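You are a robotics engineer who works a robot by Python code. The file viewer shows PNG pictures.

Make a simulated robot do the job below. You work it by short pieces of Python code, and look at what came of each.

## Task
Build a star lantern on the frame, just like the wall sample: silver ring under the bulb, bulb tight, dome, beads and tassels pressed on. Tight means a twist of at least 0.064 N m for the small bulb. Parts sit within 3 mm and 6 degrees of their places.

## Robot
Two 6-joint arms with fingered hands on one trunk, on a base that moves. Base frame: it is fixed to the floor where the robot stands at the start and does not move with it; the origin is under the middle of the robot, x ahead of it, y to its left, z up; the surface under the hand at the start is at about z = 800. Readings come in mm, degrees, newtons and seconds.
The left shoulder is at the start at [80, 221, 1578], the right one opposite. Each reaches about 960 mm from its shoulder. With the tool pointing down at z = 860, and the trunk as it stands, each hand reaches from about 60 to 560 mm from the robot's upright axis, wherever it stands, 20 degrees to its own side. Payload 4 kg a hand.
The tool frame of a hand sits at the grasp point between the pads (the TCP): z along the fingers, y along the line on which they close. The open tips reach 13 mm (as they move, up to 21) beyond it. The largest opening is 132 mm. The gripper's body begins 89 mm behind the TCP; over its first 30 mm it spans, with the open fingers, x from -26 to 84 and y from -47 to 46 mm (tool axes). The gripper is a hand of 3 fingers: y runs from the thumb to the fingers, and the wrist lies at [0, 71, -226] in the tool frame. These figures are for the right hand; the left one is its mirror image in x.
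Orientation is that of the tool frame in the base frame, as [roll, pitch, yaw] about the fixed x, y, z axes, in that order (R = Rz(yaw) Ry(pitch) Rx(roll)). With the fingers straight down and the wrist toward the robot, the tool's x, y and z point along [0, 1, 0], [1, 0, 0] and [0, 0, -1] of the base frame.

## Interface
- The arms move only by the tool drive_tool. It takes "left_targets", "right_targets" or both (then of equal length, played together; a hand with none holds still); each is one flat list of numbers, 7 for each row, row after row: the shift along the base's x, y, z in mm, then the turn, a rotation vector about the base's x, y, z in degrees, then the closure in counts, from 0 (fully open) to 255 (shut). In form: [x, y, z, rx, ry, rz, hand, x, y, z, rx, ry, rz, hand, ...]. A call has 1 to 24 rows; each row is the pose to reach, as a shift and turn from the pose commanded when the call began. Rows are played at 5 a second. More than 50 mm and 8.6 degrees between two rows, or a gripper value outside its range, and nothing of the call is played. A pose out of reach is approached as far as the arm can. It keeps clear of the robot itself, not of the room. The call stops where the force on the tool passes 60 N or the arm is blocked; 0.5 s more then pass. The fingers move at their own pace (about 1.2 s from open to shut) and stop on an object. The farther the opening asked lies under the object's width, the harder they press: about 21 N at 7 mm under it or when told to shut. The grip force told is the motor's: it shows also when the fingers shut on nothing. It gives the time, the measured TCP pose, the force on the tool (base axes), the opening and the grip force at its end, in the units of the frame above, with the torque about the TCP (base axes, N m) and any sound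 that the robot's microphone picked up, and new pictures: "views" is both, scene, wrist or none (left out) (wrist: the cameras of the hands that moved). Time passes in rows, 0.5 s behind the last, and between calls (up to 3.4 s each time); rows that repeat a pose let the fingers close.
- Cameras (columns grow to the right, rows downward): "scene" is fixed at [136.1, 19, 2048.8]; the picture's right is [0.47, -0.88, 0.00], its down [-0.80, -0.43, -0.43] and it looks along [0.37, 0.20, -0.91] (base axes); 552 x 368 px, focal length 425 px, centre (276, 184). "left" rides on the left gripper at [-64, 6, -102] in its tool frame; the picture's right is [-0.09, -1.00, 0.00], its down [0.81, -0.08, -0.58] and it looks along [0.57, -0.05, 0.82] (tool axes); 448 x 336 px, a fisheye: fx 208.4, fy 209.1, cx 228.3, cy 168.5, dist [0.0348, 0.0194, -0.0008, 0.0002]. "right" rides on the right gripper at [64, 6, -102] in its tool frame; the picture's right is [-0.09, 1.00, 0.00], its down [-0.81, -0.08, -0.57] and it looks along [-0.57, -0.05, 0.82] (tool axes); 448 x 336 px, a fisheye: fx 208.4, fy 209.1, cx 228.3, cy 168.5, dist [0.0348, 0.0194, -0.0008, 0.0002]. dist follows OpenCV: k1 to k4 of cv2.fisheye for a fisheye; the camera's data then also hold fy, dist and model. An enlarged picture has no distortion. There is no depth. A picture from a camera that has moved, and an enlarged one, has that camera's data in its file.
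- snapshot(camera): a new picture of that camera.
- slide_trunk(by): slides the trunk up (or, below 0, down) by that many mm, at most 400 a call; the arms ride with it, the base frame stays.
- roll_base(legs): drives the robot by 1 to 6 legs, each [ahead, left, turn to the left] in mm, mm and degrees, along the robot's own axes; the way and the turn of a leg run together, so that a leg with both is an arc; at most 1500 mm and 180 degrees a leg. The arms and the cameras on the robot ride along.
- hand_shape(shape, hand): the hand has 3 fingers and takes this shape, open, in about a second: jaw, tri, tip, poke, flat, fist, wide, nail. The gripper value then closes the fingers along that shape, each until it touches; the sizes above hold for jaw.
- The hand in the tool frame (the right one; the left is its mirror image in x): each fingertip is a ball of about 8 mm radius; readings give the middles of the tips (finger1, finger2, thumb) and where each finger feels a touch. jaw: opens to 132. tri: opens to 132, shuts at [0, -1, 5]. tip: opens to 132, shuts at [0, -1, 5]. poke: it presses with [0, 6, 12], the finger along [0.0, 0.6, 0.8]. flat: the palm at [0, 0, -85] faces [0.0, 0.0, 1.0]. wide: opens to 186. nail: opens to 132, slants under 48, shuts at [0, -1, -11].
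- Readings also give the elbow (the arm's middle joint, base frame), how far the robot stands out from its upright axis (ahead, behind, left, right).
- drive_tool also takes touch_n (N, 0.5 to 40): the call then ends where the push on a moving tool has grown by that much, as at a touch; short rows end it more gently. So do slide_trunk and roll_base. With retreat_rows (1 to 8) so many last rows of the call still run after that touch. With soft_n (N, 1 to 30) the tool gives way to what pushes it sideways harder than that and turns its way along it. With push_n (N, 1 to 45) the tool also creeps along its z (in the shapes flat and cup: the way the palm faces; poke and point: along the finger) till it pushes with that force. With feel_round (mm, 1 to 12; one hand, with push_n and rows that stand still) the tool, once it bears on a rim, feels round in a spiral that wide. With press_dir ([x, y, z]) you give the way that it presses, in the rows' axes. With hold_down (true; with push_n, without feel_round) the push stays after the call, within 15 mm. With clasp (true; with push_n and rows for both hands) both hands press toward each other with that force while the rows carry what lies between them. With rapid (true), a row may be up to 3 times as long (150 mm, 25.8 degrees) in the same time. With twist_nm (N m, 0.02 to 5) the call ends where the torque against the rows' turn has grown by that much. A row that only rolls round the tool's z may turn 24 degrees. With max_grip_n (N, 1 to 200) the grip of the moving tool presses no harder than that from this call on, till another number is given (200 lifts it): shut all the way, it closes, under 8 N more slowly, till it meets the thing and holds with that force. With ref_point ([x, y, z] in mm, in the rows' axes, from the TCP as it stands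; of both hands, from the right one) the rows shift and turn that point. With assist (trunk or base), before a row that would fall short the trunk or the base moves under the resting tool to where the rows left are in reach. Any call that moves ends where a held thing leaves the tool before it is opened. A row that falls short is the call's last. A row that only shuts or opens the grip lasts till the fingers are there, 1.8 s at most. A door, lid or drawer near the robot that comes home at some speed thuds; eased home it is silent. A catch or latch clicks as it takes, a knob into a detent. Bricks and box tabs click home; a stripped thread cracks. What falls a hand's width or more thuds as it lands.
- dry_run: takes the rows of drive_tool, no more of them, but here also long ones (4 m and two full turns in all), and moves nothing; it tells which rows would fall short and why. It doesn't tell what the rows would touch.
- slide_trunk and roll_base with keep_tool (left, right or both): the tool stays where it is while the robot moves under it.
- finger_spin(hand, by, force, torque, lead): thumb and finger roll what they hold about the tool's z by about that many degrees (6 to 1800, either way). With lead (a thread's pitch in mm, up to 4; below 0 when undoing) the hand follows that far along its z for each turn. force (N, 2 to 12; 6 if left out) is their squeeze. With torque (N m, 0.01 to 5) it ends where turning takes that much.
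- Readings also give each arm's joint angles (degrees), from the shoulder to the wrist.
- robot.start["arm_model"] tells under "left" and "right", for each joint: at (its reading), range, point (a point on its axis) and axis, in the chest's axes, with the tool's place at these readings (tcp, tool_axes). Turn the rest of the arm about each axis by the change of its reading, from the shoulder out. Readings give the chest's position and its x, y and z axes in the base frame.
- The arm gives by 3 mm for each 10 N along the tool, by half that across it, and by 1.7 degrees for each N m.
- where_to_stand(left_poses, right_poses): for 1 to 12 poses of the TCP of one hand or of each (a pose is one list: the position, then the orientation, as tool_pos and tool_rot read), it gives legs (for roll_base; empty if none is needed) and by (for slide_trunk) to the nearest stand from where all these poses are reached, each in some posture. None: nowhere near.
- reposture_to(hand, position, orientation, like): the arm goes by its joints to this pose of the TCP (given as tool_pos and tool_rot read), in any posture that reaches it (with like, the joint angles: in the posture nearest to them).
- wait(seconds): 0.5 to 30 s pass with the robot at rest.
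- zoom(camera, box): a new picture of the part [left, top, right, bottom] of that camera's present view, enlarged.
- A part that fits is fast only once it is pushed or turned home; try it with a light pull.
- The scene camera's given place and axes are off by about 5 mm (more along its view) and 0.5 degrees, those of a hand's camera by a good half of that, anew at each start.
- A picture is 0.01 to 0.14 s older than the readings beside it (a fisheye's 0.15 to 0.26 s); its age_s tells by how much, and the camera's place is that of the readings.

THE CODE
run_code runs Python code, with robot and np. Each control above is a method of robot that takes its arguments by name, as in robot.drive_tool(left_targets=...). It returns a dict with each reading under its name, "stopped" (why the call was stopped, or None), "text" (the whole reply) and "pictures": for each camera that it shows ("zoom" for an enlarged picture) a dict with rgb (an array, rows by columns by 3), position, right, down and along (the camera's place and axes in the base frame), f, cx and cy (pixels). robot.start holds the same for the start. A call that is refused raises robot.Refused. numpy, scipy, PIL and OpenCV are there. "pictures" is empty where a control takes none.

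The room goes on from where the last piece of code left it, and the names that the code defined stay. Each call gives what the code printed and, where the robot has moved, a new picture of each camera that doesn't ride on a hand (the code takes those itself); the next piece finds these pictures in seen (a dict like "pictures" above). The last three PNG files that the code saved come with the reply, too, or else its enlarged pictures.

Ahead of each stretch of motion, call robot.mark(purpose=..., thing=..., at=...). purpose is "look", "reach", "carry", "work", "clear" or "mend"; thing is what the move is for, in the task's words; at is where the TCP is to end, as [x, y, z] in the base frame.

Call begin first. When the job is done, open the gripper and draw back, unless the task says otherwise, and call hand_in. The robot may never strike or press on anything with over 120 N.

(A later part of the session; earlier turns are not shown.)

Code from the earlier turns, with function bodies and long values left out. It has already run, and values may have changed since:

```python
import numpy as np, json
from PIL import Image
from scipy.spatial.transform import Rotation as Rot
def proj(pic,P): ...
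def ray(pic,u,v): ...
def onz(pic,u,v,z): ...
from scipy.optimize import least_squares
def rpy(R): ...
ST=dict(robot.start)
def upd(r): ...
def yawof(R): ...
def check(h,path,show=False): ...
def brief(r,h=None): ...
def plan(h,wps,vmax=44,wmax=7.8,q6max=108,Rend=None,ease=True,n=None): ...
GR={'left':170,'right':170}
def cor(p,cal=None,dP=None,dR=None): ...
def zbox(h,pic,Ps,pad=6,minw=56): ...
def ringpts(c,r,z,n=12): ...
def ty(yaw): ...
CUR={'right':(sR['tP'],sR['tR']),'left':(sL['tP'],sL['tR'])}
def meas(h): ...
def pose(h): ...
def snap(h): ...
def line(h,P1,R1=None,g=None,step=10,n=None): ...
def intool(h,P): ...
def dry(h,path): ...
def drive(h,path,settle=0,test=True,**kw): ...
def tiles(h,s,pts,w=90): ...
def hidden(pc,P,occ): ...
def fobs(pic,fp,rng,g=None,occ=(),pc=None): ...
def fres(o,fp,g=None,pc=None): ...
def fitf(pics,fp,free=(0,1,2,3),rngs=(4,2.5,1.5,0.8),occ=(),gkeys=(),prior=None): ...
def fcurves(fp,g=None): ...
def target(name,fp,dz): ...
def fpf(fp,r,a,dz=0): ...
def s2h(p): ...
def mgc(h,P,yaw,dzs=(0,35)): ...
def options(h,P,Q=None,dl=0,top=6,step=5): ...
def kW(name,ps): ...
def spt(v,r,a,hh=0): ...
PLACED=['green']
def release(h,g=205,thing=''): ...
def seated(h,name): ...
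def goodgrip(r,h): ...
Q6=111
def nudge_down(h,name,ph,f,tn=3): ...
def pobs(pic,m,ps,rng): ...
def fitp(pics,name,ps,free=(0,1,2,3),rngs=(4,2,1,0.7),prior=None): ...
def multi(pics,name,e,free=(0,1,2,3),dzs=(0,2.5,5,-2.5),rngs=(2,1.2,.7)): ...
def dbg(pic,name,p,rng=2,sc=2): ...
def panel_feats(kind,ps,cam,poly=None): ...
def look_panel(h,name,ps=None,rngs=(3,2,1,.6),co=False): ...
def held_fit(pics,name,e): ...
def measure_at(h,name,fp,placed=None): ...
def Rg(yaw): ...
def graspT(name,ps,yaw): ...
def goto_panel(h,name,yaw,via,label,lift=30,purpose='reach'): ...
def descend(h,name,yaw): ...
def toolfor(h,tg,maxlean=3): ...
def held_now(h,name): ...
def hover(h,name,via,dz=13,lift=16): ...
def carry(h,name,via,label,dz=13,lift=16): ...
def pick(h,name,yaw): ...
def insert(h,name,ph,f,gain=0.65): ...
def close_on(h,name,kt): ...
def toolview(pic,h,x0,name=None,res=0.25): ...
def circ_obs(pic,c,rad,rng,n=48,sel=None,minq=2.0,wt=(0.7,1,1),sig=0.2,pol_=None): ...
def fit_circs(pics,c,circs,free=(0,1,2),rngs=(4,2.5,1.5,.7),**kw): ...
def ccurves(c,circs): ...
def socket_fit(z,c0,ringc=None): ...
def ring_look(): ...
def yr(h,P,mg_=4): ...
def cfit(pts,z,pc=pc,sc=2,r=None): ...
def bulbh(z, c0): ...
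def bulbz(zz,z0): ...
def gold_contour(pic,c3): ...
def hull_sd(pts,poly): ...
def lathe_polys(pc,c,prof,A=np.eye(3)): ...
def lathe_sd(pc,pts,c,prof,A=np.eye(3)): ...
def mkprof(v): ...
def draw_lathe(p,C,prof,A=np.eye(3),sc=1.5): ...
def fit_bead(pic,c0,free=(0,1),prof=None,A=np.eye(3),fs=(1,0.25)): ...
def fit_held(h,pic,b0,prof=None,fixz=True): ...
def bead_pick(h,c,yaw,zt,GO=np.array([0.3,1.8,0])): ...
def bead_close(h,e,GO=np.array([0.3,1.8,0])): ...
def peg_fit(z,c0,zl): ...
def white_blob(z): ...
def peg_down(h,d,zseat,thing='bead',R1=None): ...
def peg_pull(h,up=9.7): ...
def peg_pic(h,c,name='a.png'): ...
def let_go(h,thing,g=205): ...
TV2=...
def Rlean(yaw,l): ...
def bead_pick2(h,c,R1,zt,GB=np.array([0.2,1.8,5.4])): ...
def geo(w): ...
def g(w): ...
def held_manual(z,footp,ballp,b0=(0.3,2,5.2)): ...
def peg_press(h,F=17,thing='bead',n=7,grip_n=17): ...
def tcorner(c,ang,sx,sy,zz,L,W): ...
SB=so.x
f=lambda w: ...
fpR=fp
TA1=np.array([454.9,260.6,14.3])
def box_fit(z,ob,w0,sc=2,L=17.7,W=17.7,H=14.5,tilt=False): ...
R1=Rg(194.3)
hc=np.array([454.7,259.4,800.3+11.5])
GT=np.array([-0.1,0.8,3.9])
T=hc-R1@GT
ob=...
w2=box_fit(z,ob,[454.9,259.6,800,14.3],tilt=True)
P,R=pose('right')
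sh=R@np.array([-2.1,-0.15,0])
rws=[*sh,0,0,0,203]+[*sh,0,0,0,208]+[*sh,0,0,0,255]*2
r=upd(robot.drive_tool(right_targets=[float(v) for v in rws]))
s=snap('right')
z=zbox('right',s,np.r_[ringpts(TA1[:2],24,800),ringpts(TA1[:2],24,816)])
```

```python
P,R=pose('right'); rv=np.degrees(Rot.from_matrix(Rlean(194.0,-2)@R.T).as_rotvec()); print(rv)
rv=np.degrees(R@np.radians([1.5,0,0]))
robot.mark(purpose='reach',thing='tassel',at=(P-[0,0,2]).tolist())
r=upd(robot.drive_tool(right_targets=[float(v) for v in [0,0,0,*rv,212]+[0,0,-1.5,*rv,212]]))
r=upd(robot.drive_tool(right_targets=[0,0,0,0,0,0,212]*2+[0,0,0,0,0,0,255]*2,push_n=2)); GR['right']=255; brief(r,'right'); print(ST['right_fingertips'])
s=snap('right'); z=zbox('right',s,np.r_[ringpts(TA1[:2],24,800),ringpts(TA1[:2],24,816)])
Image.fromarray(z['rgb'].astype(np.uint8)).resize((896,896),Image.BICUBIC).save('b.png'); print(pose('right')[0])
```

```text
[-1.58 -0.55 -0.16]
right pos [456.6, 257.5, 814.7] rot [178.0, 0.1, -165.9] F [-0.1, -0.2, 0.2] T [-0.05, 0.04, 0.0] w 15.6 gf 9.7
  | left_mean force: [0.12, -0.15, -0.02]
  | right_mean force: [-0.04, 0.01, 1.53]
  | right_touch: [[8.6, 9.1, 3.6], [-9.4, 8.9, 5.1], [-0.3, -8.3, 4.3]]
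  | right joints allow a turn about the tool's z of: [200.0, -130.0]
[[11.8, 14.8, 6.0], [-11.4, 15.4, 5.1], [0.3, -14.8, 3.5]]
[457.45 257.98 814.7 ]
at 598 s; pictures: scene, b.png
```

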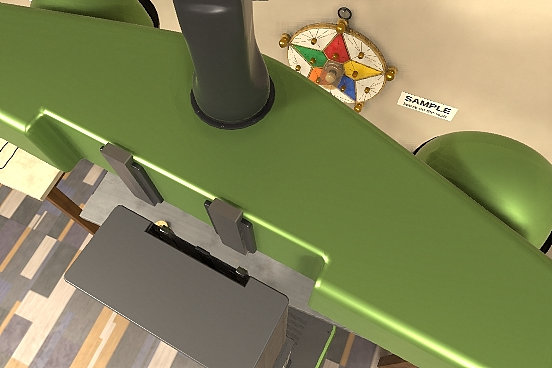

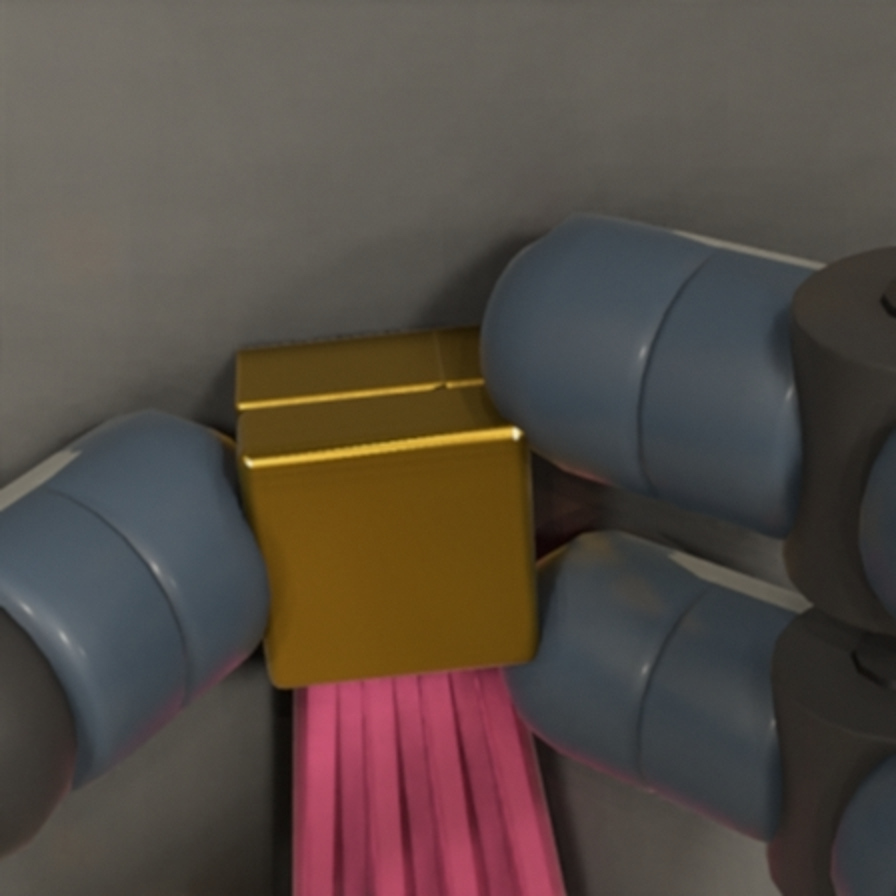

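```python
ob=[((-1,-1,0),(236,351)),((-1,-1,1),(240,459)),((-1,1,1),(528,431)),((1,-1,1),(272,690)),((1,1,1),(538,661))]
def box_fit(z,ob,w0,sc=2,L=17.95,W=17.95,H=14.7,tilt=False,wz=1.5):
    pc=cor(z)
    def cn(w,a):
        A=Rot.from_euler('ZYX',[w[3],w[4] if tilt else 0,w[5] if tilt else 0],degrees=True).as_matrix()
        return np.array(w[:3])+A@np.array([a[0]*L/2,a[1]*W/2,a[2]*H])
    f=lambda w:np.concatenate([proj(pc,cn(w,a))-np.array(uv)/sc for a,uv in ob]+[[(w[2]-w0[2])*wz],w[4:]*0.15])
    so=least_squares(f,np.r_[w0,0,0]); w=so.x; P,R=z['tP'],z['tR']
    print('head foot',w[:3],'ang',w[3],'pitch/roll',w[4:],'in tool',R.T@(w[:3]-P),'rel yaw',(w[3]-yawof(R)+90)%180-90,'res',np.abs(so.fun[:-3]).max()); return w
w=box_fit(z,ob,[455,259,799.5,14],tilt=True); P,R=pose('right'); FT=R.T@(w[:3]-P)
Q192=fpf(np.array([679,-2.5,816.8,7.0]),163,192); yp=7.2; Rp=Rlean(yp,-2); T=np.r_[Q192[:2],841]-Rp@FT; print(T)
wps=[(P[0]+1,P[1]-1,836,193,255),(490,225,872,165,255),(560,120,888,100,255),(570,20,882,42,255),(T[0]+8,T[1]+12,866,yp+5,255),(T[0],T[1],T[2],yp,255)]
path=plan('right',wps,vmax=40,q6max=Q6,Rend=Rp); print(check('right',path)); ok,t=dry('right',path+[(T-[0,0,36],Rp,255)]); print(t)
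tips=[P_+R_@np.array([-95,0,15.]) for P_,R_,g_ in path]; print(np.round([t_ for t_ in tips[::2]]).tolist())
```

```text
head foot [458.24 256.68 799.28] ang 13.268753384941396 pitch/roll [ 1.46 -2.21] in tool [-0.39 -2.03 15.35] rel yaw -0.8983462554235189 res 0.6998581306209246
[525.46 -56.99 856.41]
n=26 margin=-0.9 maxdq=8.1 maxtilt=11
every row is in reach
[[551.0, 278.0, 824.0], [570.0, 240.0, 852.0], [584.0, 197.0, 859.0], [593.0, 152.0, 862.0], [598.0, 107.0, 864.0], [594.0, 67.0, 865.0], [581.0, 32.0, 865.0], [560.0, 4.0, 865.0], [538.0, -17.0, 868.0], [517.0, -32.0, 870.0], [499.0, -44.0, 868.0], [470.0, -56.0, 862.0], [438.0, -67.0, 849.0]]
at 598 s; pictures: scene
```

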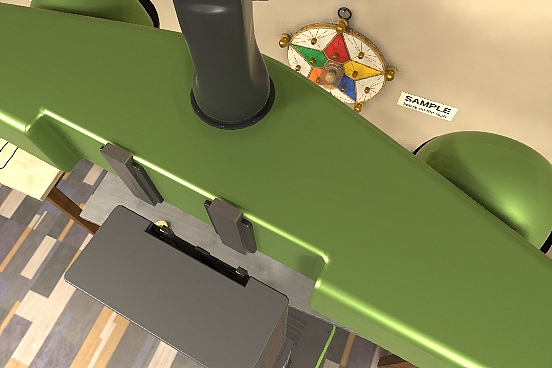

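```python
robot.mark(purpose='carry',thing='tassel',at=[T[0],T[1],826])
r=drive('right',path,settle=3); brief(r,'right')
s=snap('right'); P,R=pose('right'); z=zbox('right',s,np.r_[ringpts(Q192,15,808),ringpts(P,14,P[2]+2)],pad=3)
Image.fromarray(z['rgb'].astype(np.uint8)).resize((896,896),Image.BICUBIC).save('b.png'); Image.fromarray(s['rgb'].astype(np.uint8)).resize((896,672)).save('a.png')
```

```text
right pos [523.6, -58.2, 855.9] rot [177.9, -0.4, 7.4] F [-0.6, 0.1, -0.2] T [0.0, -0.01, 0.03] w 15.6 gf 10.4
  | left_mean force: [0.01, 0.16, 0.36]
  | right_mean force: [0.23, -0.83, 0.01]
  | right_touch: [[8.9, 9.0, 3.9], [-8.9, 8.6, 5.6], [-0.3, -8.6, 3.9]]
  | right joints allow a turn about the tool's z of: [20.0, -250.0]
at 605 s; pictures: scene, b.png, a.png
```

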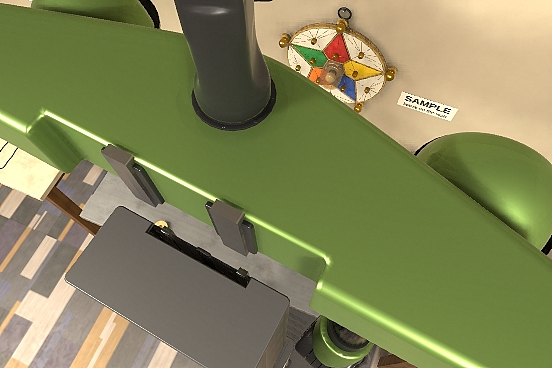

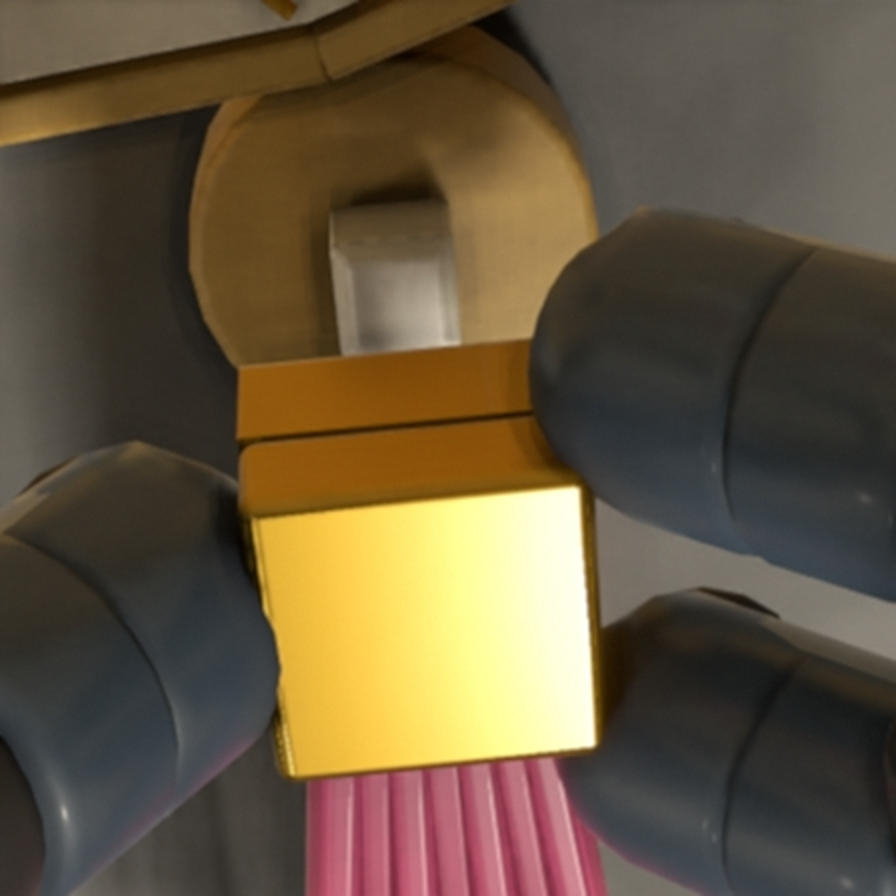

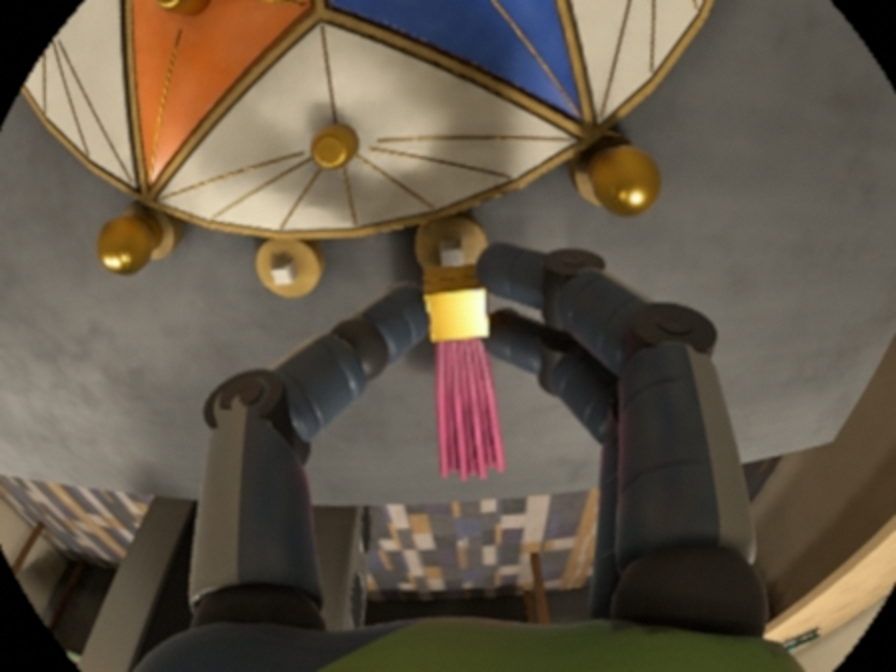

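```python
pc=cor(z); P,R=pose('right')
ob=[((-1,-1,0),(238,366)),((-1,-1,1),(246,514)),((-1,1,1),(593,482)),((1,-1,1),(284,782)),((1,1,1),(602,751))]
w=box_fit(z,ob,[P[0],P[1],P[2]-15.3,187],tilt=True)
print('bottom back edge',[onz(pc,u/2,v/2,w[2]) for u,v in [(238,366),(528,339)]])
lugp=[(189,255),(196,190),(218,140),(260,103),(440,60),(500,80),(555,125),(588,185),(597,230),(205,320),(235,363)]
for zz in (808,809.5,811,812.5):
    v,e=cfit(lugp,zz,pc=pc); a,b=[onz(pc,u/2,v_/2,zz) for u,v_ in [(329,209),(446,198)]]; d=(b-a)[:2]; n_=np.array([d[1],-d[0]])/np.linalg.norm(d)
    print(zz,'lug',v,round(e,2),'peg width',round(np.linalg.norm(d),2),'ang',round(np.degrees(np.arctan2(n_[1],n_[0])),1),'centre',(a+b)[:2]/2+n_*np.linalg.norm(d)/2)
for zz in (816,817.5,819):
    a,b,c_,d_=[onz(pc,u/2,v_/2,zz) for u,v_ in [(331,249),(452,238),(341,355),(461,344)]]; print(zz,np.linalg.norm(a-b),np.degrees(np.arctan2(*((c_+d_-a-b)[[1,0]]))),(a+b)/2)
V=[s]+tiles('right',s,[fpf(fpR,r_,a_) for r_,a_ in [(150,144),(150,216),(150,180),(100,160),(100,200),(70,180),(145,235),(145,125)]])
fp,q=fitf(V,np.array([680,-2.5,816.8,7.0]),occ=[(n,target(n,np.array([680,-2.5,816.8,7.0]),1)) for n in PLACED]); print(fp,q,fpf(fp,163,192),fpf(fp,163,168)); print(P,yawof(R))
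Image.fromarray(z['rgb'].astype(np.uint8)[80:200,140:260]).resize((720,720),Image.BICUBIC).save('a.png')
```

```text
head foot [524.99 -55.75 840.61] ang 186.2543884547372 pitch/roll [ 5.47 -1.72] in tool [-0.16 -2.02 15.8 ] rel yaw -1.2138342909873359 res 1.2248267822230332
bottom back edge [array([532.39, -45.73, 840.61]), array([534.35, -61.94, 840.61])]
808 lug [525.78 -55.56  14.12] 0.26 peg width 8.05 ang -173.1 centre [525.42 -55.52]
809.5 lug [526.39 -55.5   13.98] 0.26 peg width 7.97 ang -173.1 centre [526.04 -55.46]
811 lug [527.01 -55.44  13.84] 0.26 peg width 7.89 ang -173.1 centre [526.66 -55.4 ]
812.5 lug [527.63 -55.38  13.7 ] 0.25 peg width 7.81 ang -173.1 centre [527.28 -55.34]
816 7.97073134512583 -173.4697434960583 [529.79 -55.09 816.  ]
817.5 7.888245202892688 -173.46974349605821 [530.4  -55.03 817.5 ]
819 7.805759060659533 -173.46974349605824 [531.01 -54.97 819.  ]
[680.92  -3.52 816.25   6.63] 65/81 [526.47 -55.6  816.25] [518.64  11.73 816.25]
[525.24 -57.12 856.47] 7.468222745724547
at 605 s; pictures: a.png
```

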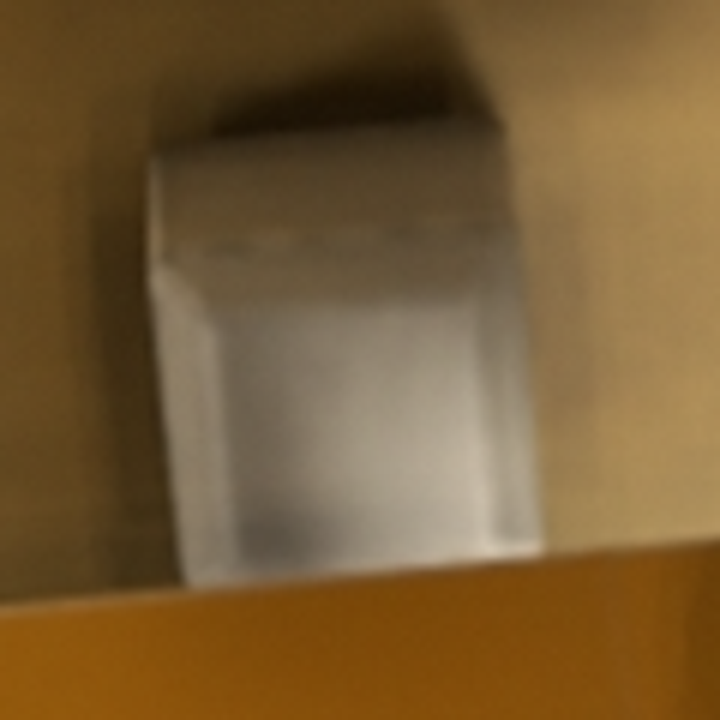

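```python
pc0=cor(TV2[0]); tipsT=[onz(pc0,uv[0]/1.5,uv[1]/1.5,803+6.0) for uv in [(92,570),(142,583)]]; print([np.linalg.norm(t_[:2]-[839.7,379.1]) for t_ in tipsT])
zs=zbox('right',s,[P+R@np.array([-95,0,15.])],minw=56); Image.fromarray(zs['rgb'].astype(np.uint8)).resize((896,896),Image.BICUBIC).save('a.png')
im=[]
for pit in (0,3,6,9):
    A=Rot.from_euler('ZYX',[w[3],pit,w[5]],degrees=True).as_matrix(); print(pit,[ (proj(cor(zs),w[:3]+A@np.array([Lx,0,hz]))*2).round().tolist() for Lx,hz in ((91,7),(93,7),(93,9))])
```

```text
[np.float64(92.27706131178402), np.float64(92.07313297128024)]
0 [[388.0, 484.0], [390.0, 504.0], [393.0, 532.0]]
3 [[383.0, 421.0], [385.0, 440.0], [388.0, 468.0]]
6 [[378.0, 358.0], [380.0, 375.0], [383.0, 403.0]]
9 [[373.0, 295.0], [375.0, 311.0], [378.0, 338.0]]
at 605 s; pictures: a.png
```

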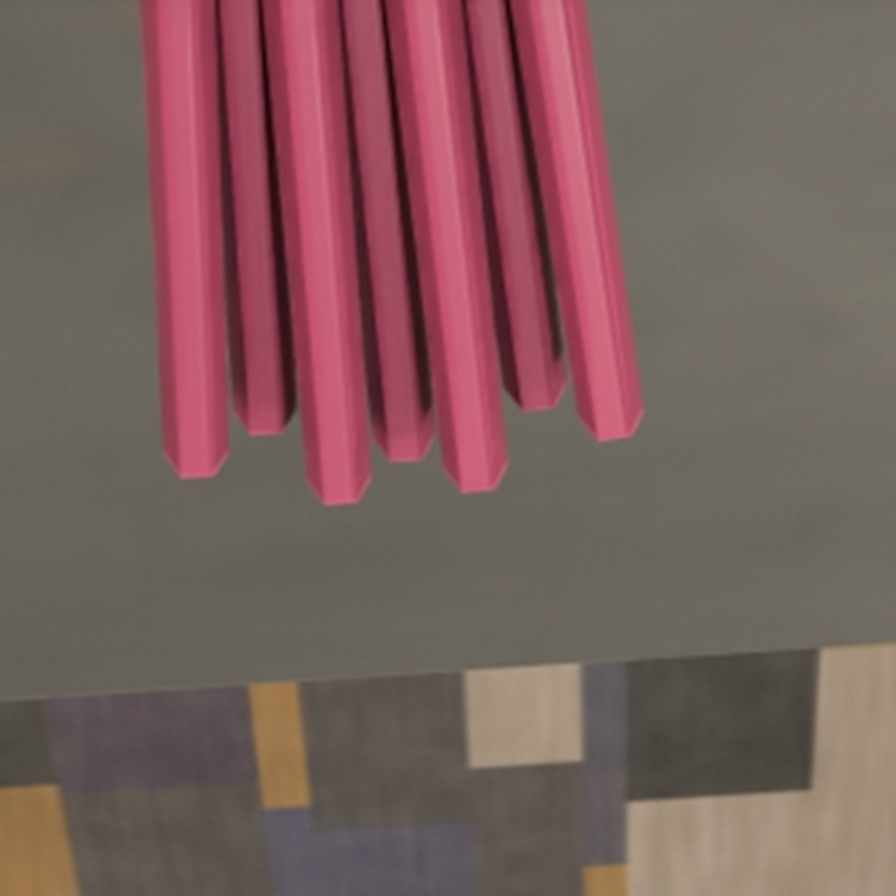

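```python
pcs=cor(s); Rn=s['tR']; Pn=s['tP']
def rayT(pic,u,v):
    o,d=ray(cor(pic),u,v); return pic['tR'].T@(o-pic['tP']),pic['tR'].T@d/np.linalg.norm(d)
o1,d1=rayT(s,468/2,432/2); o2,d2=rayT(zs,410/2,497/2); print(proj(pcs,onz(cor(zs),205,248.5,840))*2)
f1=np.array([-0.05,-3.3,45.2]); f2=Rn.T@(w[:3]-Pn)
for hz in (5,7,9):
    p0=np.radians(1.7)
    g1=lambda t:o1+t*d1-f1
    ts=np.linspace(100,300,4001); G=o1+ts[:,None]*d1-f1; Lx=-G[:,0]*np.cos(p0)+G[:,2]*np.sin(p0); hh=-G[:,2]*np.cos(p0)-G[:,0]*np.sin(p0)
    i=np.argmin(np.abs(hh-hz)); rr=np.hypot(Lx[i],hh[i]); a0=np.degrees(np.arctan2(hh[i],Lx[i]))
    G2=o2+ts[:,None]*d2-f2; j=np.argmin(np.abs(np.hypot(G2[:,0],G2[:,2])-rr)+1000*(G2[:,0]>0)); a2=np.degrees(np.arctan2(-G2[j,2],-G2[j,0]))
    print(hz,'L',round(Lx[i],1),'pitch in the hand now',round(a0-a2,1))
print(rpy(Rn))
```

```text
[473.93 479.3 ]
5 L 98.6 pitch in the hand now 1.1
7 L 96.3 pitch in the hand now 1.4
9 L 93.9 pitch in the hand now 1.6
[177.72  -0.32   7.47]
at 605 s; pictures: none, as the robot has not moved
```

```python
P,R=pose('right'); R1=R@Rot.from_euler('x',-1.5,degrees=True).as_matrix(); ftT=np.array([-0.2,-2.0,15.3])
d=np.array([1.1,0.25])+((R-R1)@ftT)[:2]; print(d)
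r,gap=peg_down('right',d,809.7+15.3,thing='tassel',R1=R1)
r=upd(robot.wait(seconds=0.5)); brief(r,'right')
s=snap('right'); P,R=pose('right'); z=zbox('right',s,np.r_[ringpts(Q192,17,806),ringpts(P,17,P[2]+2)],pad=3); print(P)
Image.fromarray(z['rgb'].astype(np.uint8)).resize((896,896),Image.BICUBIC).save('b.png')
```

```text
[1.05 0.65]
right pos [526.8, -57.8, 825.8] rot [176.4, -0.3, 7.5] F [1.0, 3.2, 0.7] T [0.03, 0.0, -0.03] w 15.8 gf 9.8
STOPPED: stopped in row 9 (right hand): the force on the tool changed by as much as was asked; the commanded pose now lies on the row's line, as far along as the tool got
  | right_touch: [[8.4, 7.9, 4.1], [-9.1, 8.6, 5.0], [-0.3, -10.7, 3.1]]
  | right joints allow a turn about the tool's z of: [70.0, -260.0]
  | heard: snap
  | stopped in row 9 (right hand): the force on the tool changed by as much as was asked; the commanded pose now lies on the row's line, as far along as the tool got
above seat 0.7999999999999545
right pos [526.8, -57.8, 825.8] rot [176.4, -0.3, 7.5] F [0.5, 2.0, 0.8] T [0.01, 0.02, -0.01] w 15.8 gf 10.5
  | left_mean force: [0.06, 0.04, -0.09]
  | right_mean force: [0.58, 2.43, 0.22]
  | right_touch: [[8.9, 7.7, 4.5], [-8.9, 7.6, 4.7], [-0.1, -10.0, 4.5]]
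[525.56 -56.59 825.29]
at 608 s; pictures: scene, b.png
```

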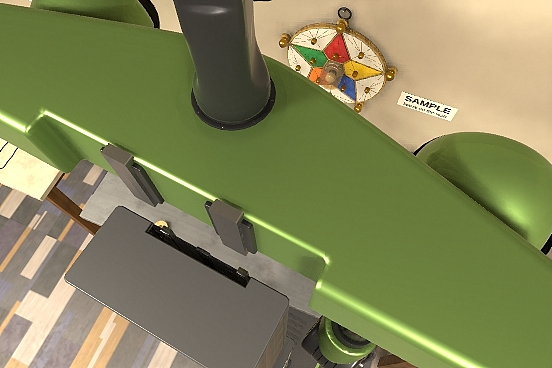

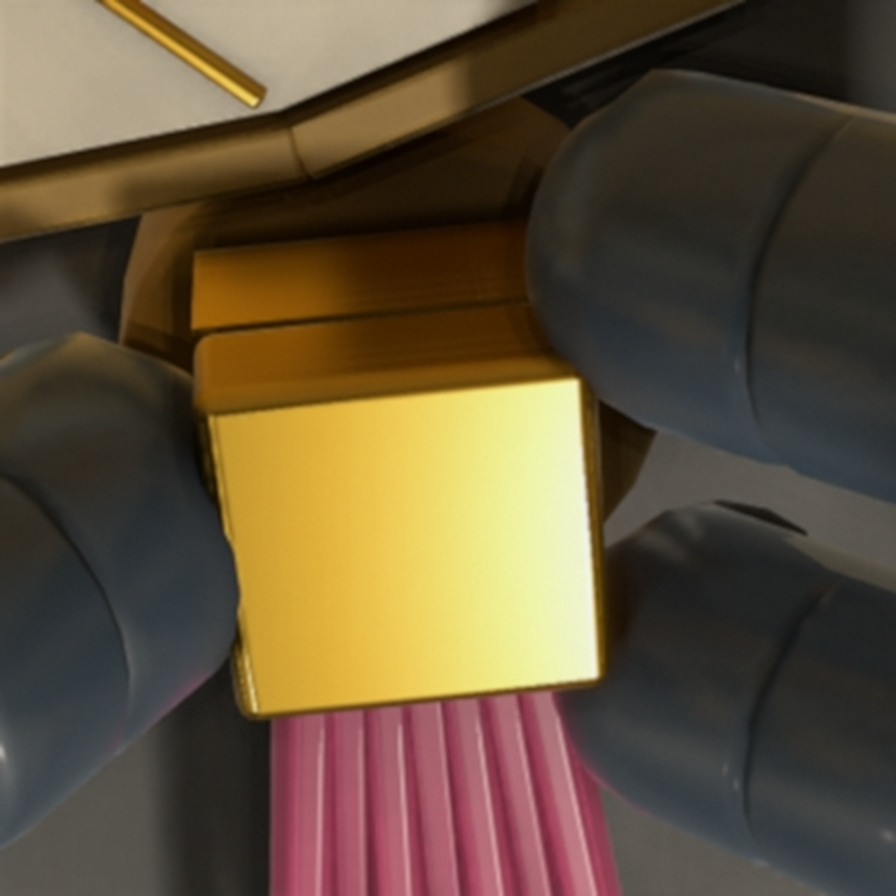

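```python
r=peg_press('right',F=10,thing='tassel',n=4,grip_n=10)
r=peg_pull('right',7.4)
s=snap('right'); P,R=pose('right'); z=zbox('right',s,np.r_[ringpts(Q192,17,806),ringpts(P,17,P[2]+2)],pad=3); print(P)
Image.fromarray(z['rgb'].astype(np.uint8)).resize((672,672),Image.BICUBIC).save('b.png')
```

```text
right pos [525.8, -58.3, 823.8] rot [176.4, -0.3, 7.5] F [-1.0, 3.2, 10.1] T [0.03, 0.02, 0.04] w 16.3 gf 10.2
  | left_mean force: [-0.06, 0.16, 0.21]
  | right_mean force: [-0.85, 2.73, 6.13]
  | right_touch: [[9.6, 7.8, 4.6], [-9.4, 8.1, 3.9], [0.7, -10.1, 4.0]]
  | right joints allow a turn about the tool's z of: [70.0, -260.0]
right pos [526.6, -57.9, 827.5] rot [176.4, -0.3, 7.5] F [1.1, 0.4, -4.3] T [0.01, 0.03, -0.04] w 16.0 gf 10.0
  | left_mean force: [0.15, 0.43, 0.11]
  | right_mean force: [0.24, 0.87, -3.4]
  | right_touch: [[9.6, 7.5, 4.9], [-8.5, 7.2, 4.7], [0.3, -10.0, 4.4]]
  | right joints allow a turn about the tool's z of: [70.0, -260.0]
[526.98 -58.18 825.86]
at 610 s; pictures: scene, b.png
```

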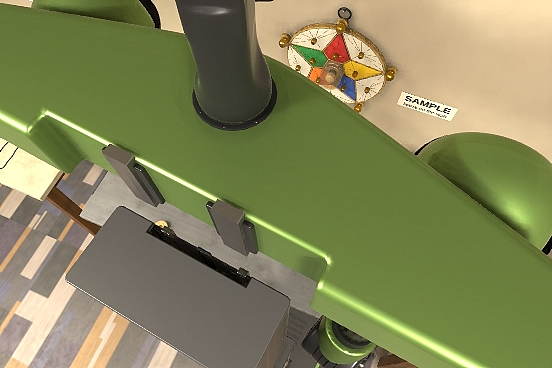

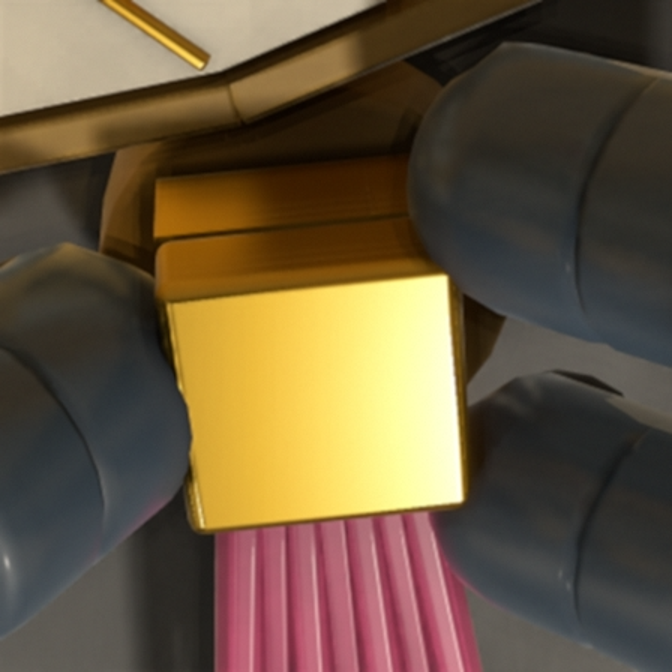

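```python
P,R=meas('right'); CUR['right']=(P,R); GR['right']=208
wps=[(P[0]+0.5,P[1],848,7.4,205),(P[0]+20,P[1]-10,868,5,185),(595,-140,895,-8,100),(640,-285,925,-25,0)]
path=plan('right',wps,vmax=40,q6max=Q6); ok,t=dry('right',path); print(check('right',path),t); GR['right']=255
if ok:
    let_go('right','tassel',g=208)
    path=plan('right',wps,vmax=40,q6max=Q6)
    robot.mark(purpose='clear',thing='tassel',at=[640,-285,925])
    r=drive('right',path,settle=1); brief(r,'right')
    s=snap('right'); Image.fromarray(s['rgb'].astype(np.uint8)).resize((896,672)).save('a.png')
```

```text
n=9 margin=1.2 maxdq=5.9 maxtilt=4 every row is in reach
right pos [526.5, -58.4, 826.9] rot [176.4, -0.3, 7.5] F [-0.5, -0.9, 0.6] T [0.01, 0.02, 0.01] w 23.9 gf 0.0
  | right joints allow a turn about the tool's z of: [70.0, -260.0]
right pos [638.5, -285.3, 926.0] rot [-179.7, 0.2, -25.2] F [0.4, -1.0, 0.6] T [0.03, 0.02, 0.0] w 129.6 gf 0.1
  | right joints allow a turn about the tool's z of: [90.0, -20.0]
at 613 s; pictures: scene, a.png
```

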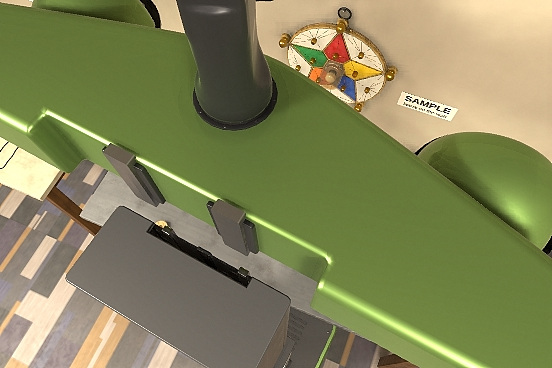

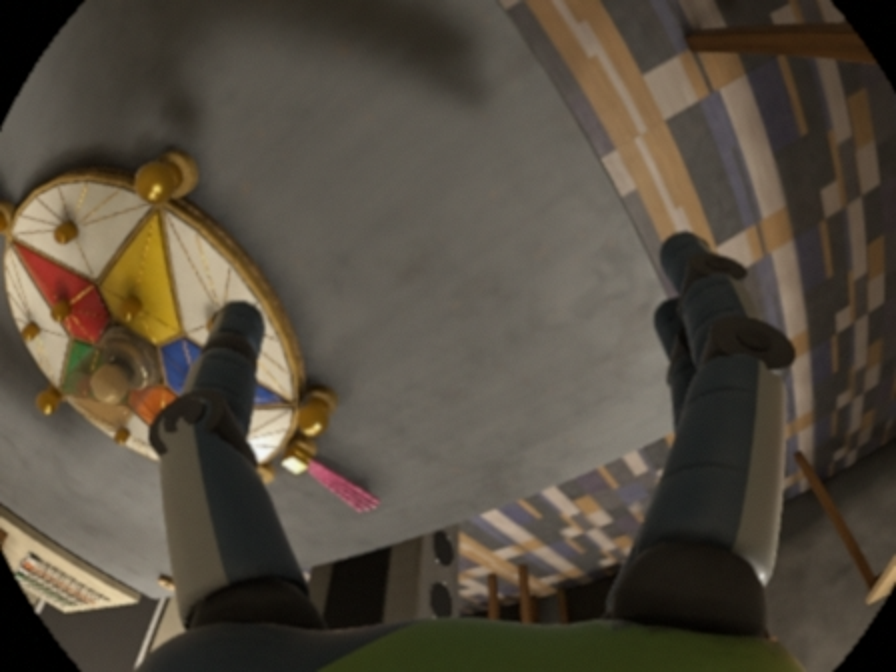

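```python
yt=-73.5; H2=np.array([841.5,380.0]); T=np.r_[H2,841]+25*ty(yt)
CUR['left']=meas('left'); P,R=pose('left')
wps=[(792,382,852,-74.5,150),(T[0]-6,T[1]+1,843,yt,108),(T[0],T[1],T[2],yt,100)]
path=plan('left',wps,vmax=20,q6max=Q6); print(check('left',path,show=True)); print([np.round(R_.T@(SB-P_)).tolist() for P_,R_,g_ in path])
robot.mark(purpose='reach',thing='tassel',at=[T[0],T[1],820])
r=drive('left',path,settle=2); brief(r,'left'); print(ST['left_fingertips'])
s=snap('left'); z=zbox('left',s,np.r_[ringpts(H2,24,803),ringpts(H2,24,820)])
Image.fromarray(s['rgb'].astype(np.uint8)).resize((896,672)).save('a.png'); Image.fromarray(z['rgb'].astype(np.uint8)).resize((896,896),Image.BICUBIC).save('b.png')
```

```text
[782.88 385.67 864.66] yaw -75 tilt 0 g 168 [  -0.09    0.26    0.     75.49  -15.78  -37.79 -155.46]
[793.88 381.2  850.59] yaw -74 tilt 0 g 146 [  -0.88    3.03    0.     69.78  -18.25  -35.4  -151.97]
[809.73 374.39 843.64] yaw -74 tilt 0 g 111 [  -2.      6.35    0.     64.46  -21.16  -34.21 -147.69]
[817.53 372.9  841.  ] yaw -73 tilt 0 g 100 [  -2.18    7.97    0.     61.91  -21.88  -33.43 -146.75]
n=4 margin=16.5 maxdq=5.7 maxtilt=0
[[51.0, -106.0, -92.0], [44.0, -96.0, -106.0], [35.0, -82.0, -113.0], [31.0, -75.0, -116.0]]
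left pos [817.6, 372.2, 840.7] rot [179.9, -0.1, -73.7] F [-0.2, 0.2, -0.5] T [0.02, 0.02, 0.0] w 80.2 gf 0.1
  | left_mean force: [0.36, -0.55, -0.51]
  | right_mean force: [-0.05, 0.36, -0.01]
  | left joints allow a turn about the tool's z of: [10.0, -100.0]
[[-12.2, 48.1, 4.9], [11.6, 47.9, 6.4], [0.1, -49.3, 4.6]]
at 615 s; pictures: scene, a.png, b.png
```

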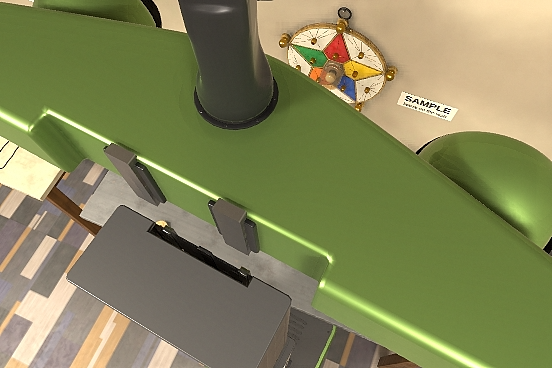

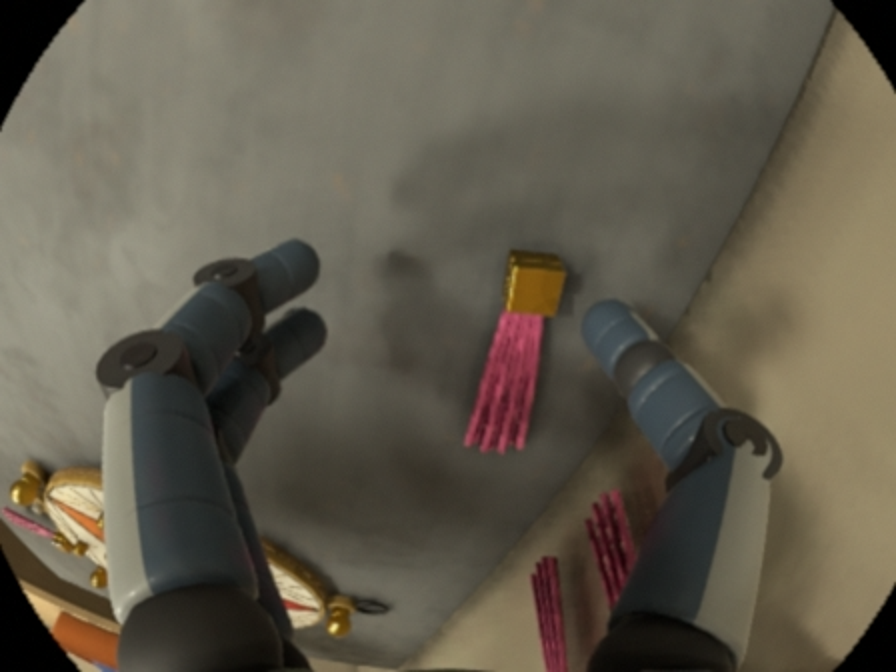

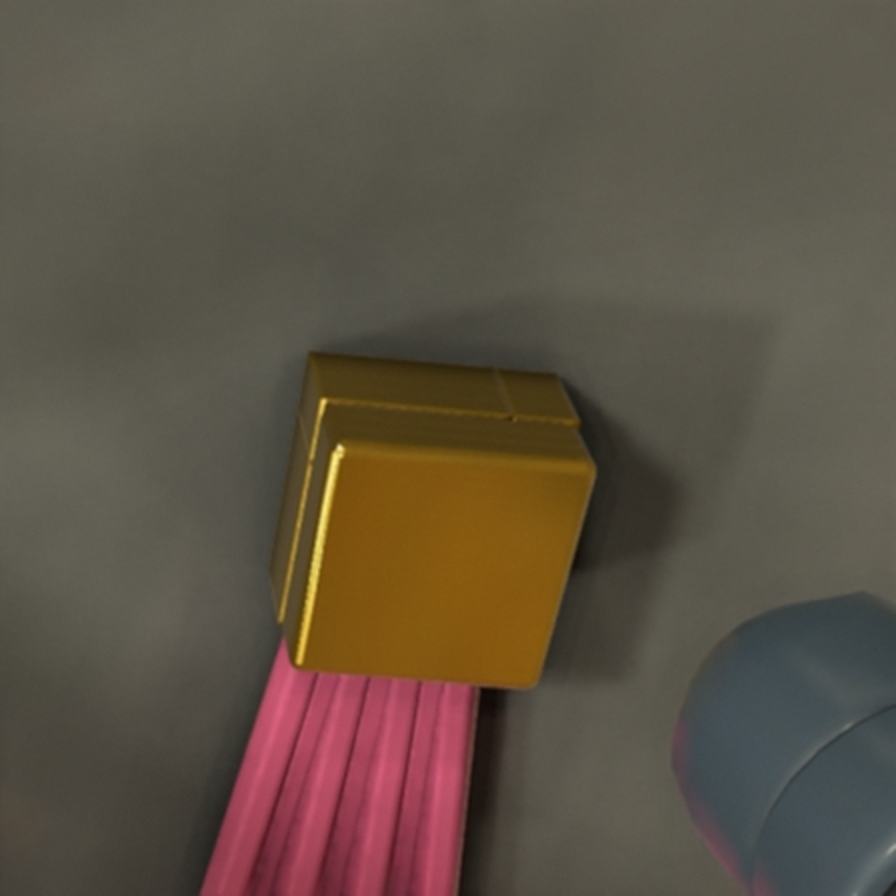

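```python
ob=[((-1,-1,0),(309,351)),((-1,1,0),(558,374)),((1,-1,0),(270,580)),((-1,-1,1),(338,443)),((-1,1,1),(599,463)),((1,-1,1),(297,671)),((1,1,1),(536,691))]
w=box_fit(z,ob,[841.5,380,803.5,-73.5],tilt=True,wz=0.2); w1=box_fit(z,ob,[841.5,380,803.5,-73.5],tilt=False,wz=0.2); print(pose('left')[0])
```

```text
head foot [844.64 376.23 800.99] ang -73.81843105197696 pitch/roll [-0.95 -0.67] in tool [  2.99 -27.9   40.31] rel yaw -0.04386783535859706 res 2.854558613044844
head foot [844.67 376.44 801.06] ang -73.43061562515396 pitch/roll [0. 0.] in tool [  2.8  -27.99  40.24] rel yaw 0.34394759146439924 res 4.0707769791914075
[817.05 371.41 841.34]
at 615 s; pictures: none, as the robot has not moved
```

```python
P,R=pose('left'); T=P+R@np.array([2.0,-1.5,0]); T[2]=819.5
path=[(np.r_[T[:2],zz],R,100) for zz in (835,829,824.5,821.5,819.5)]
r=drive('left',path,touch_n=2); brief(r,'left')
if not r['stopped']:
    robot.mark(purpose='work',thing='tassel',at=T.tolist())
    r=drive('left',[(T,R,g_) for g_ in (115,130,145,160,175,188,198,203,203)]); brief(r,'left'); print(ST['left_fingertips'])
s=snap('left'); P,R=pose('left'); z=zbox('left',s,np.r_[ringpts(P,26,803),ringpts(P,26,820)]); print(P)
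Image.fromarray(s['rgb'].astype(np.uint8)).resize((896,672)).save('a.png'); Image.fromarray(z['rgb'].astype(np.uint8)).resize((896,896),Image.BICUBIC).save('b.png')
```

```text
left pos [818.6, 369.1, 818.7] rot [180.0, -0.1, -73.7] F [0.3, 0.2, -0.3] T [0.02, -0.03, 0.0] w 80.3 gf 0.1
  | left joints allow a turn about the tool's z of: [10.0, -80.0]
left pos [818.7, 369.1, 818.7] rot [180.0, -0.1, -73.7] F [0.3, -0.5, 0.4] T [0.0, -0.01, 0.01] w 26.1 gf 0.1
  | left_mean force: [-0.04, -0.02, -0.11]
  | right_mean force: [-0.06, -0.05, 0.01]
  | left joints allow a turn about the tool's z of: [10.0, -80.0]
[[-12.0, 20.7, 5.3], [12.1, 20.3, 4.6], [0.6, -21.6, 3.4]]
[819.73 367.87 820.64]
at 620 s; pictures: scene, a.png, b.png
```

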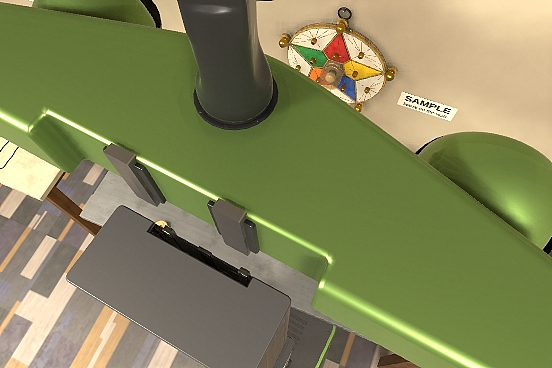

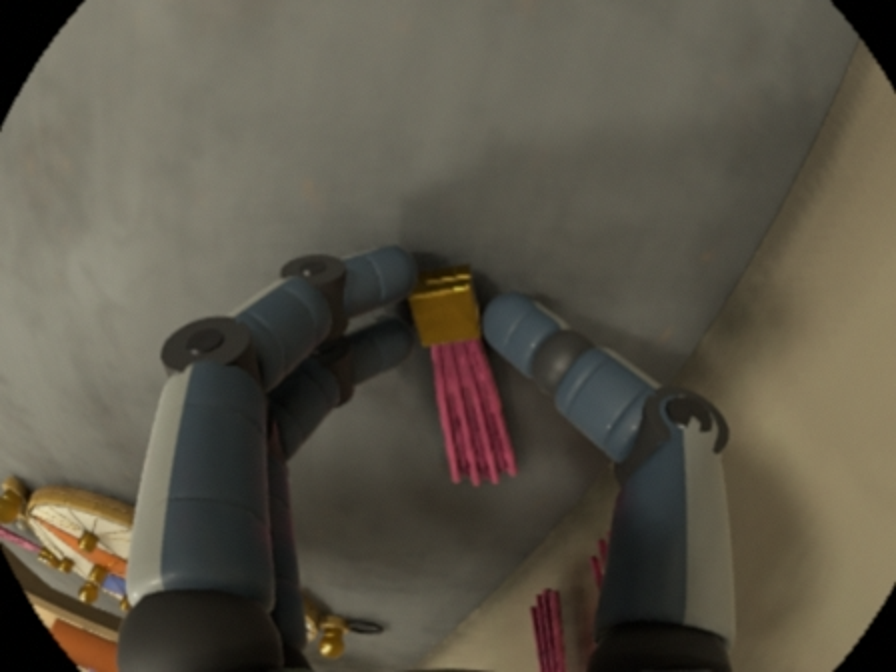

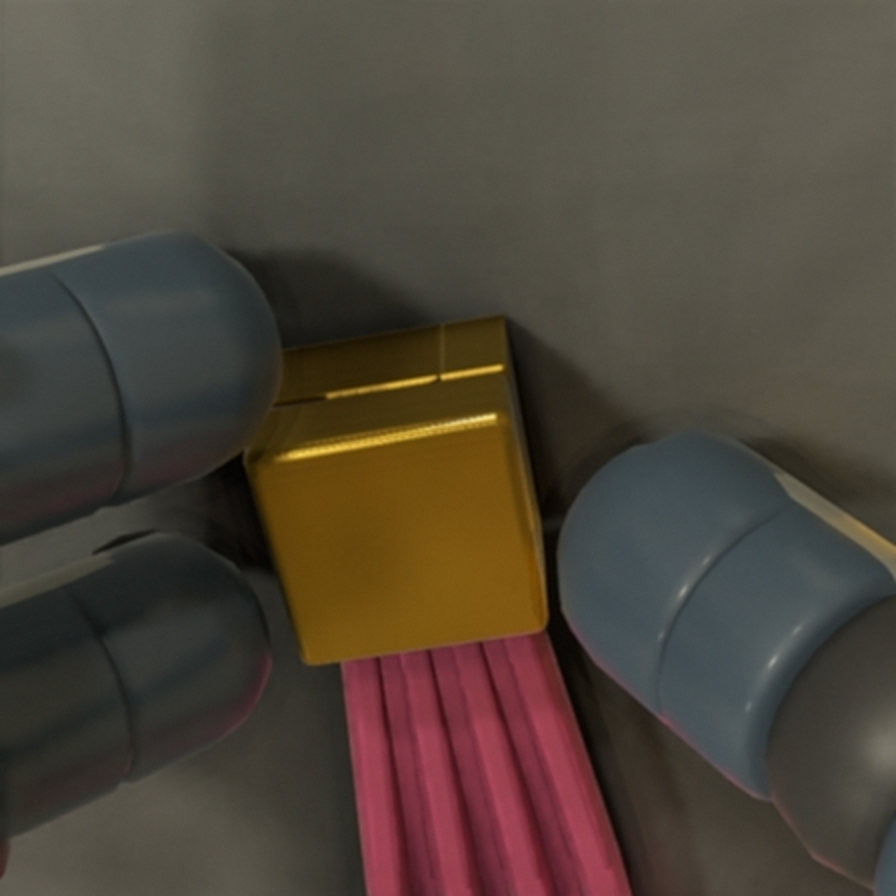

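```python
ob=[((-1,1,0),(506,315)),((-1,-1,1),(243,459)),((-1,1,1),(505,413)),((1,-1,1),(303,668)),((1,1,1),(547,631))]
w=box_fit(z,ob,[820,368,802.5,-59],tilt=True,wz=0.2); w1=box_fit(z,ob,[820,368,802.5,-59],tilt=False,wz=0.2)
pc=cor(z); a,b=[onz(pc,u/2,v/2,w1[2]) for u,v in [(283,351),(506,315)]]; print(np.degrees(np.arctan2(*(b-a)[[1,0]]))-90)
tp=onz(cor(s),484/2,482/2,w1[2]+6); print(tp,np.degrees(np.arctan2(*(tp-w1[:3])[[1,0]])),np.linalg.norm((tp-w1[:3])[:2]))
```

```text
head foot [817.71 365.23 802.46] ang -57.54148477207328 pitch/roll [0.35 1.16] in tool [ 1.91  2.65 18.19] rel yaw 16.253667642877275 res 1.0757685416119784
head foot [817.54 365.04 802.48] ang -57.940655959774666 pitch/roll [0. 0.] in tool [ 2.04  2.87 18.17] rel yaw 15.854496455175905 res 2.1656616208776143
-58.44108845311837
[866.24 284.23 808.48] -58.922722222745996 94.34508587485863
at 620 s; pictures: none, as the robot has not moved
```

```python
hc=np.array([817.6,365.1,802.5+11.3]); R1=Rlean(-58.2,-2); GT=np.array([0.1,-0.2,5.0])
T=hc-R1@GT; print(T, R1.T@(SB-T))
robot.mark(purpose='reach',thing='tassel',at=(T-[0,0,1]).tolist())
P,R=pose('left'); path=line('left',T,R1,g=203,n=3)
r=drive('left',path,settle=2); brief(r,'left')
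s=snap('left'); P,R=pose('left'); z=zbox('left',s,np.r_[ringpts(P,24,803),ringpts(P,24,820)]); print(P)
Image.fromarray(z['rgb'].astype(np.uint8)).resize((896,896),Image.BICUBIC).save('b.png')
```

```text
[817.53 365.17 818.8 ] [  43.29  -63.11 -140.52]
left pos [817.8, 368.3, 815.6] rot [178.3, 0.3, -57.9] F [-0.1, -0.5, -0.6] T [0.0, 0.0, 0.0] w 26.8 gf 0.1
  | left_mean force: [-0.26, 0.02, 0.0]
  | right_mean force: [-0.03, -0.35, 0.22]
  | left joints allow a turn about the tool's z of: [20.0, -60.0]
[817.25 367.39 818.52]
at 621 s; pictures: scene, b.png
```

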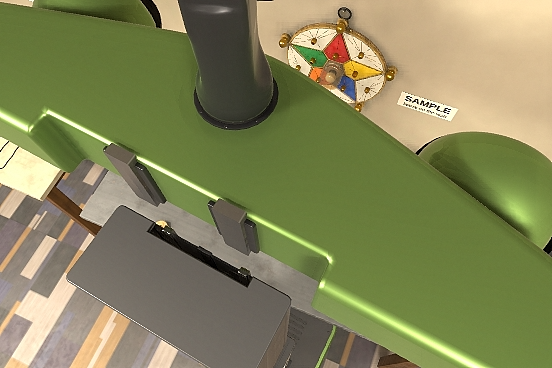

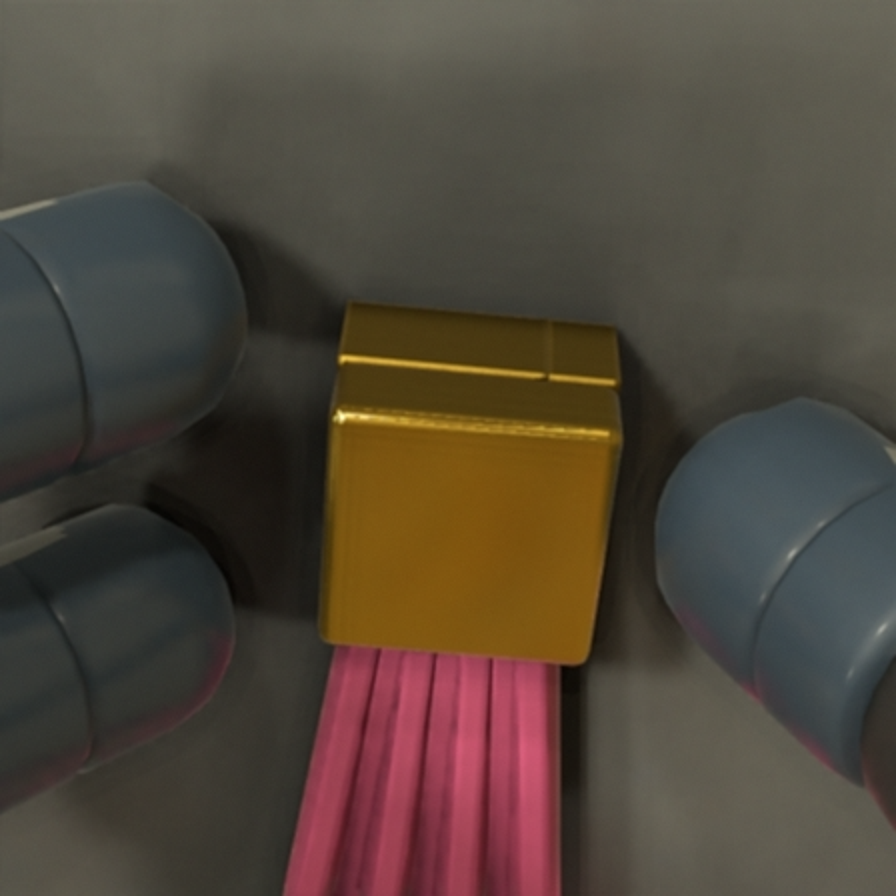

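```python
ob=[((-1,-1,0),(346,301)),((-1,1,0),(618,326)),((-1,-1,1),(330,414)),((-1,1,1),(622,438)),((1,-1,1),(319,643)),((1,1,1),(588,667))]
w=box_fit(z,ob,[817.6,365.1,802.5,-58],tilt=True,wz=0.2); w1=box_fit(z,ob,[817.6,365.1,802.5,-58],tilt=False,wz=0.2)
print(intool('left',w1[:3]+[0,0,11.3]))
```

```text
head foot [817.97 367.07 803.45] ang -57.31325733801604 pitch/roll [2.11 0.06] in tool [ 0.71 -0.95 15.05] rel yaw 0.737149687713142 res 1.6981929787041565
head foot [818.17 366.74 803.48] ang -57.364704039636514 pitch/roll [0. 0.] in tool [ 1.1  -0.94 15.01] rel yaw 0.6857029860926644 res 2.6668803002993684
[ 1.06 -0.56  3.72]
at 621 s; pictures: none, as the robot has not moved
```

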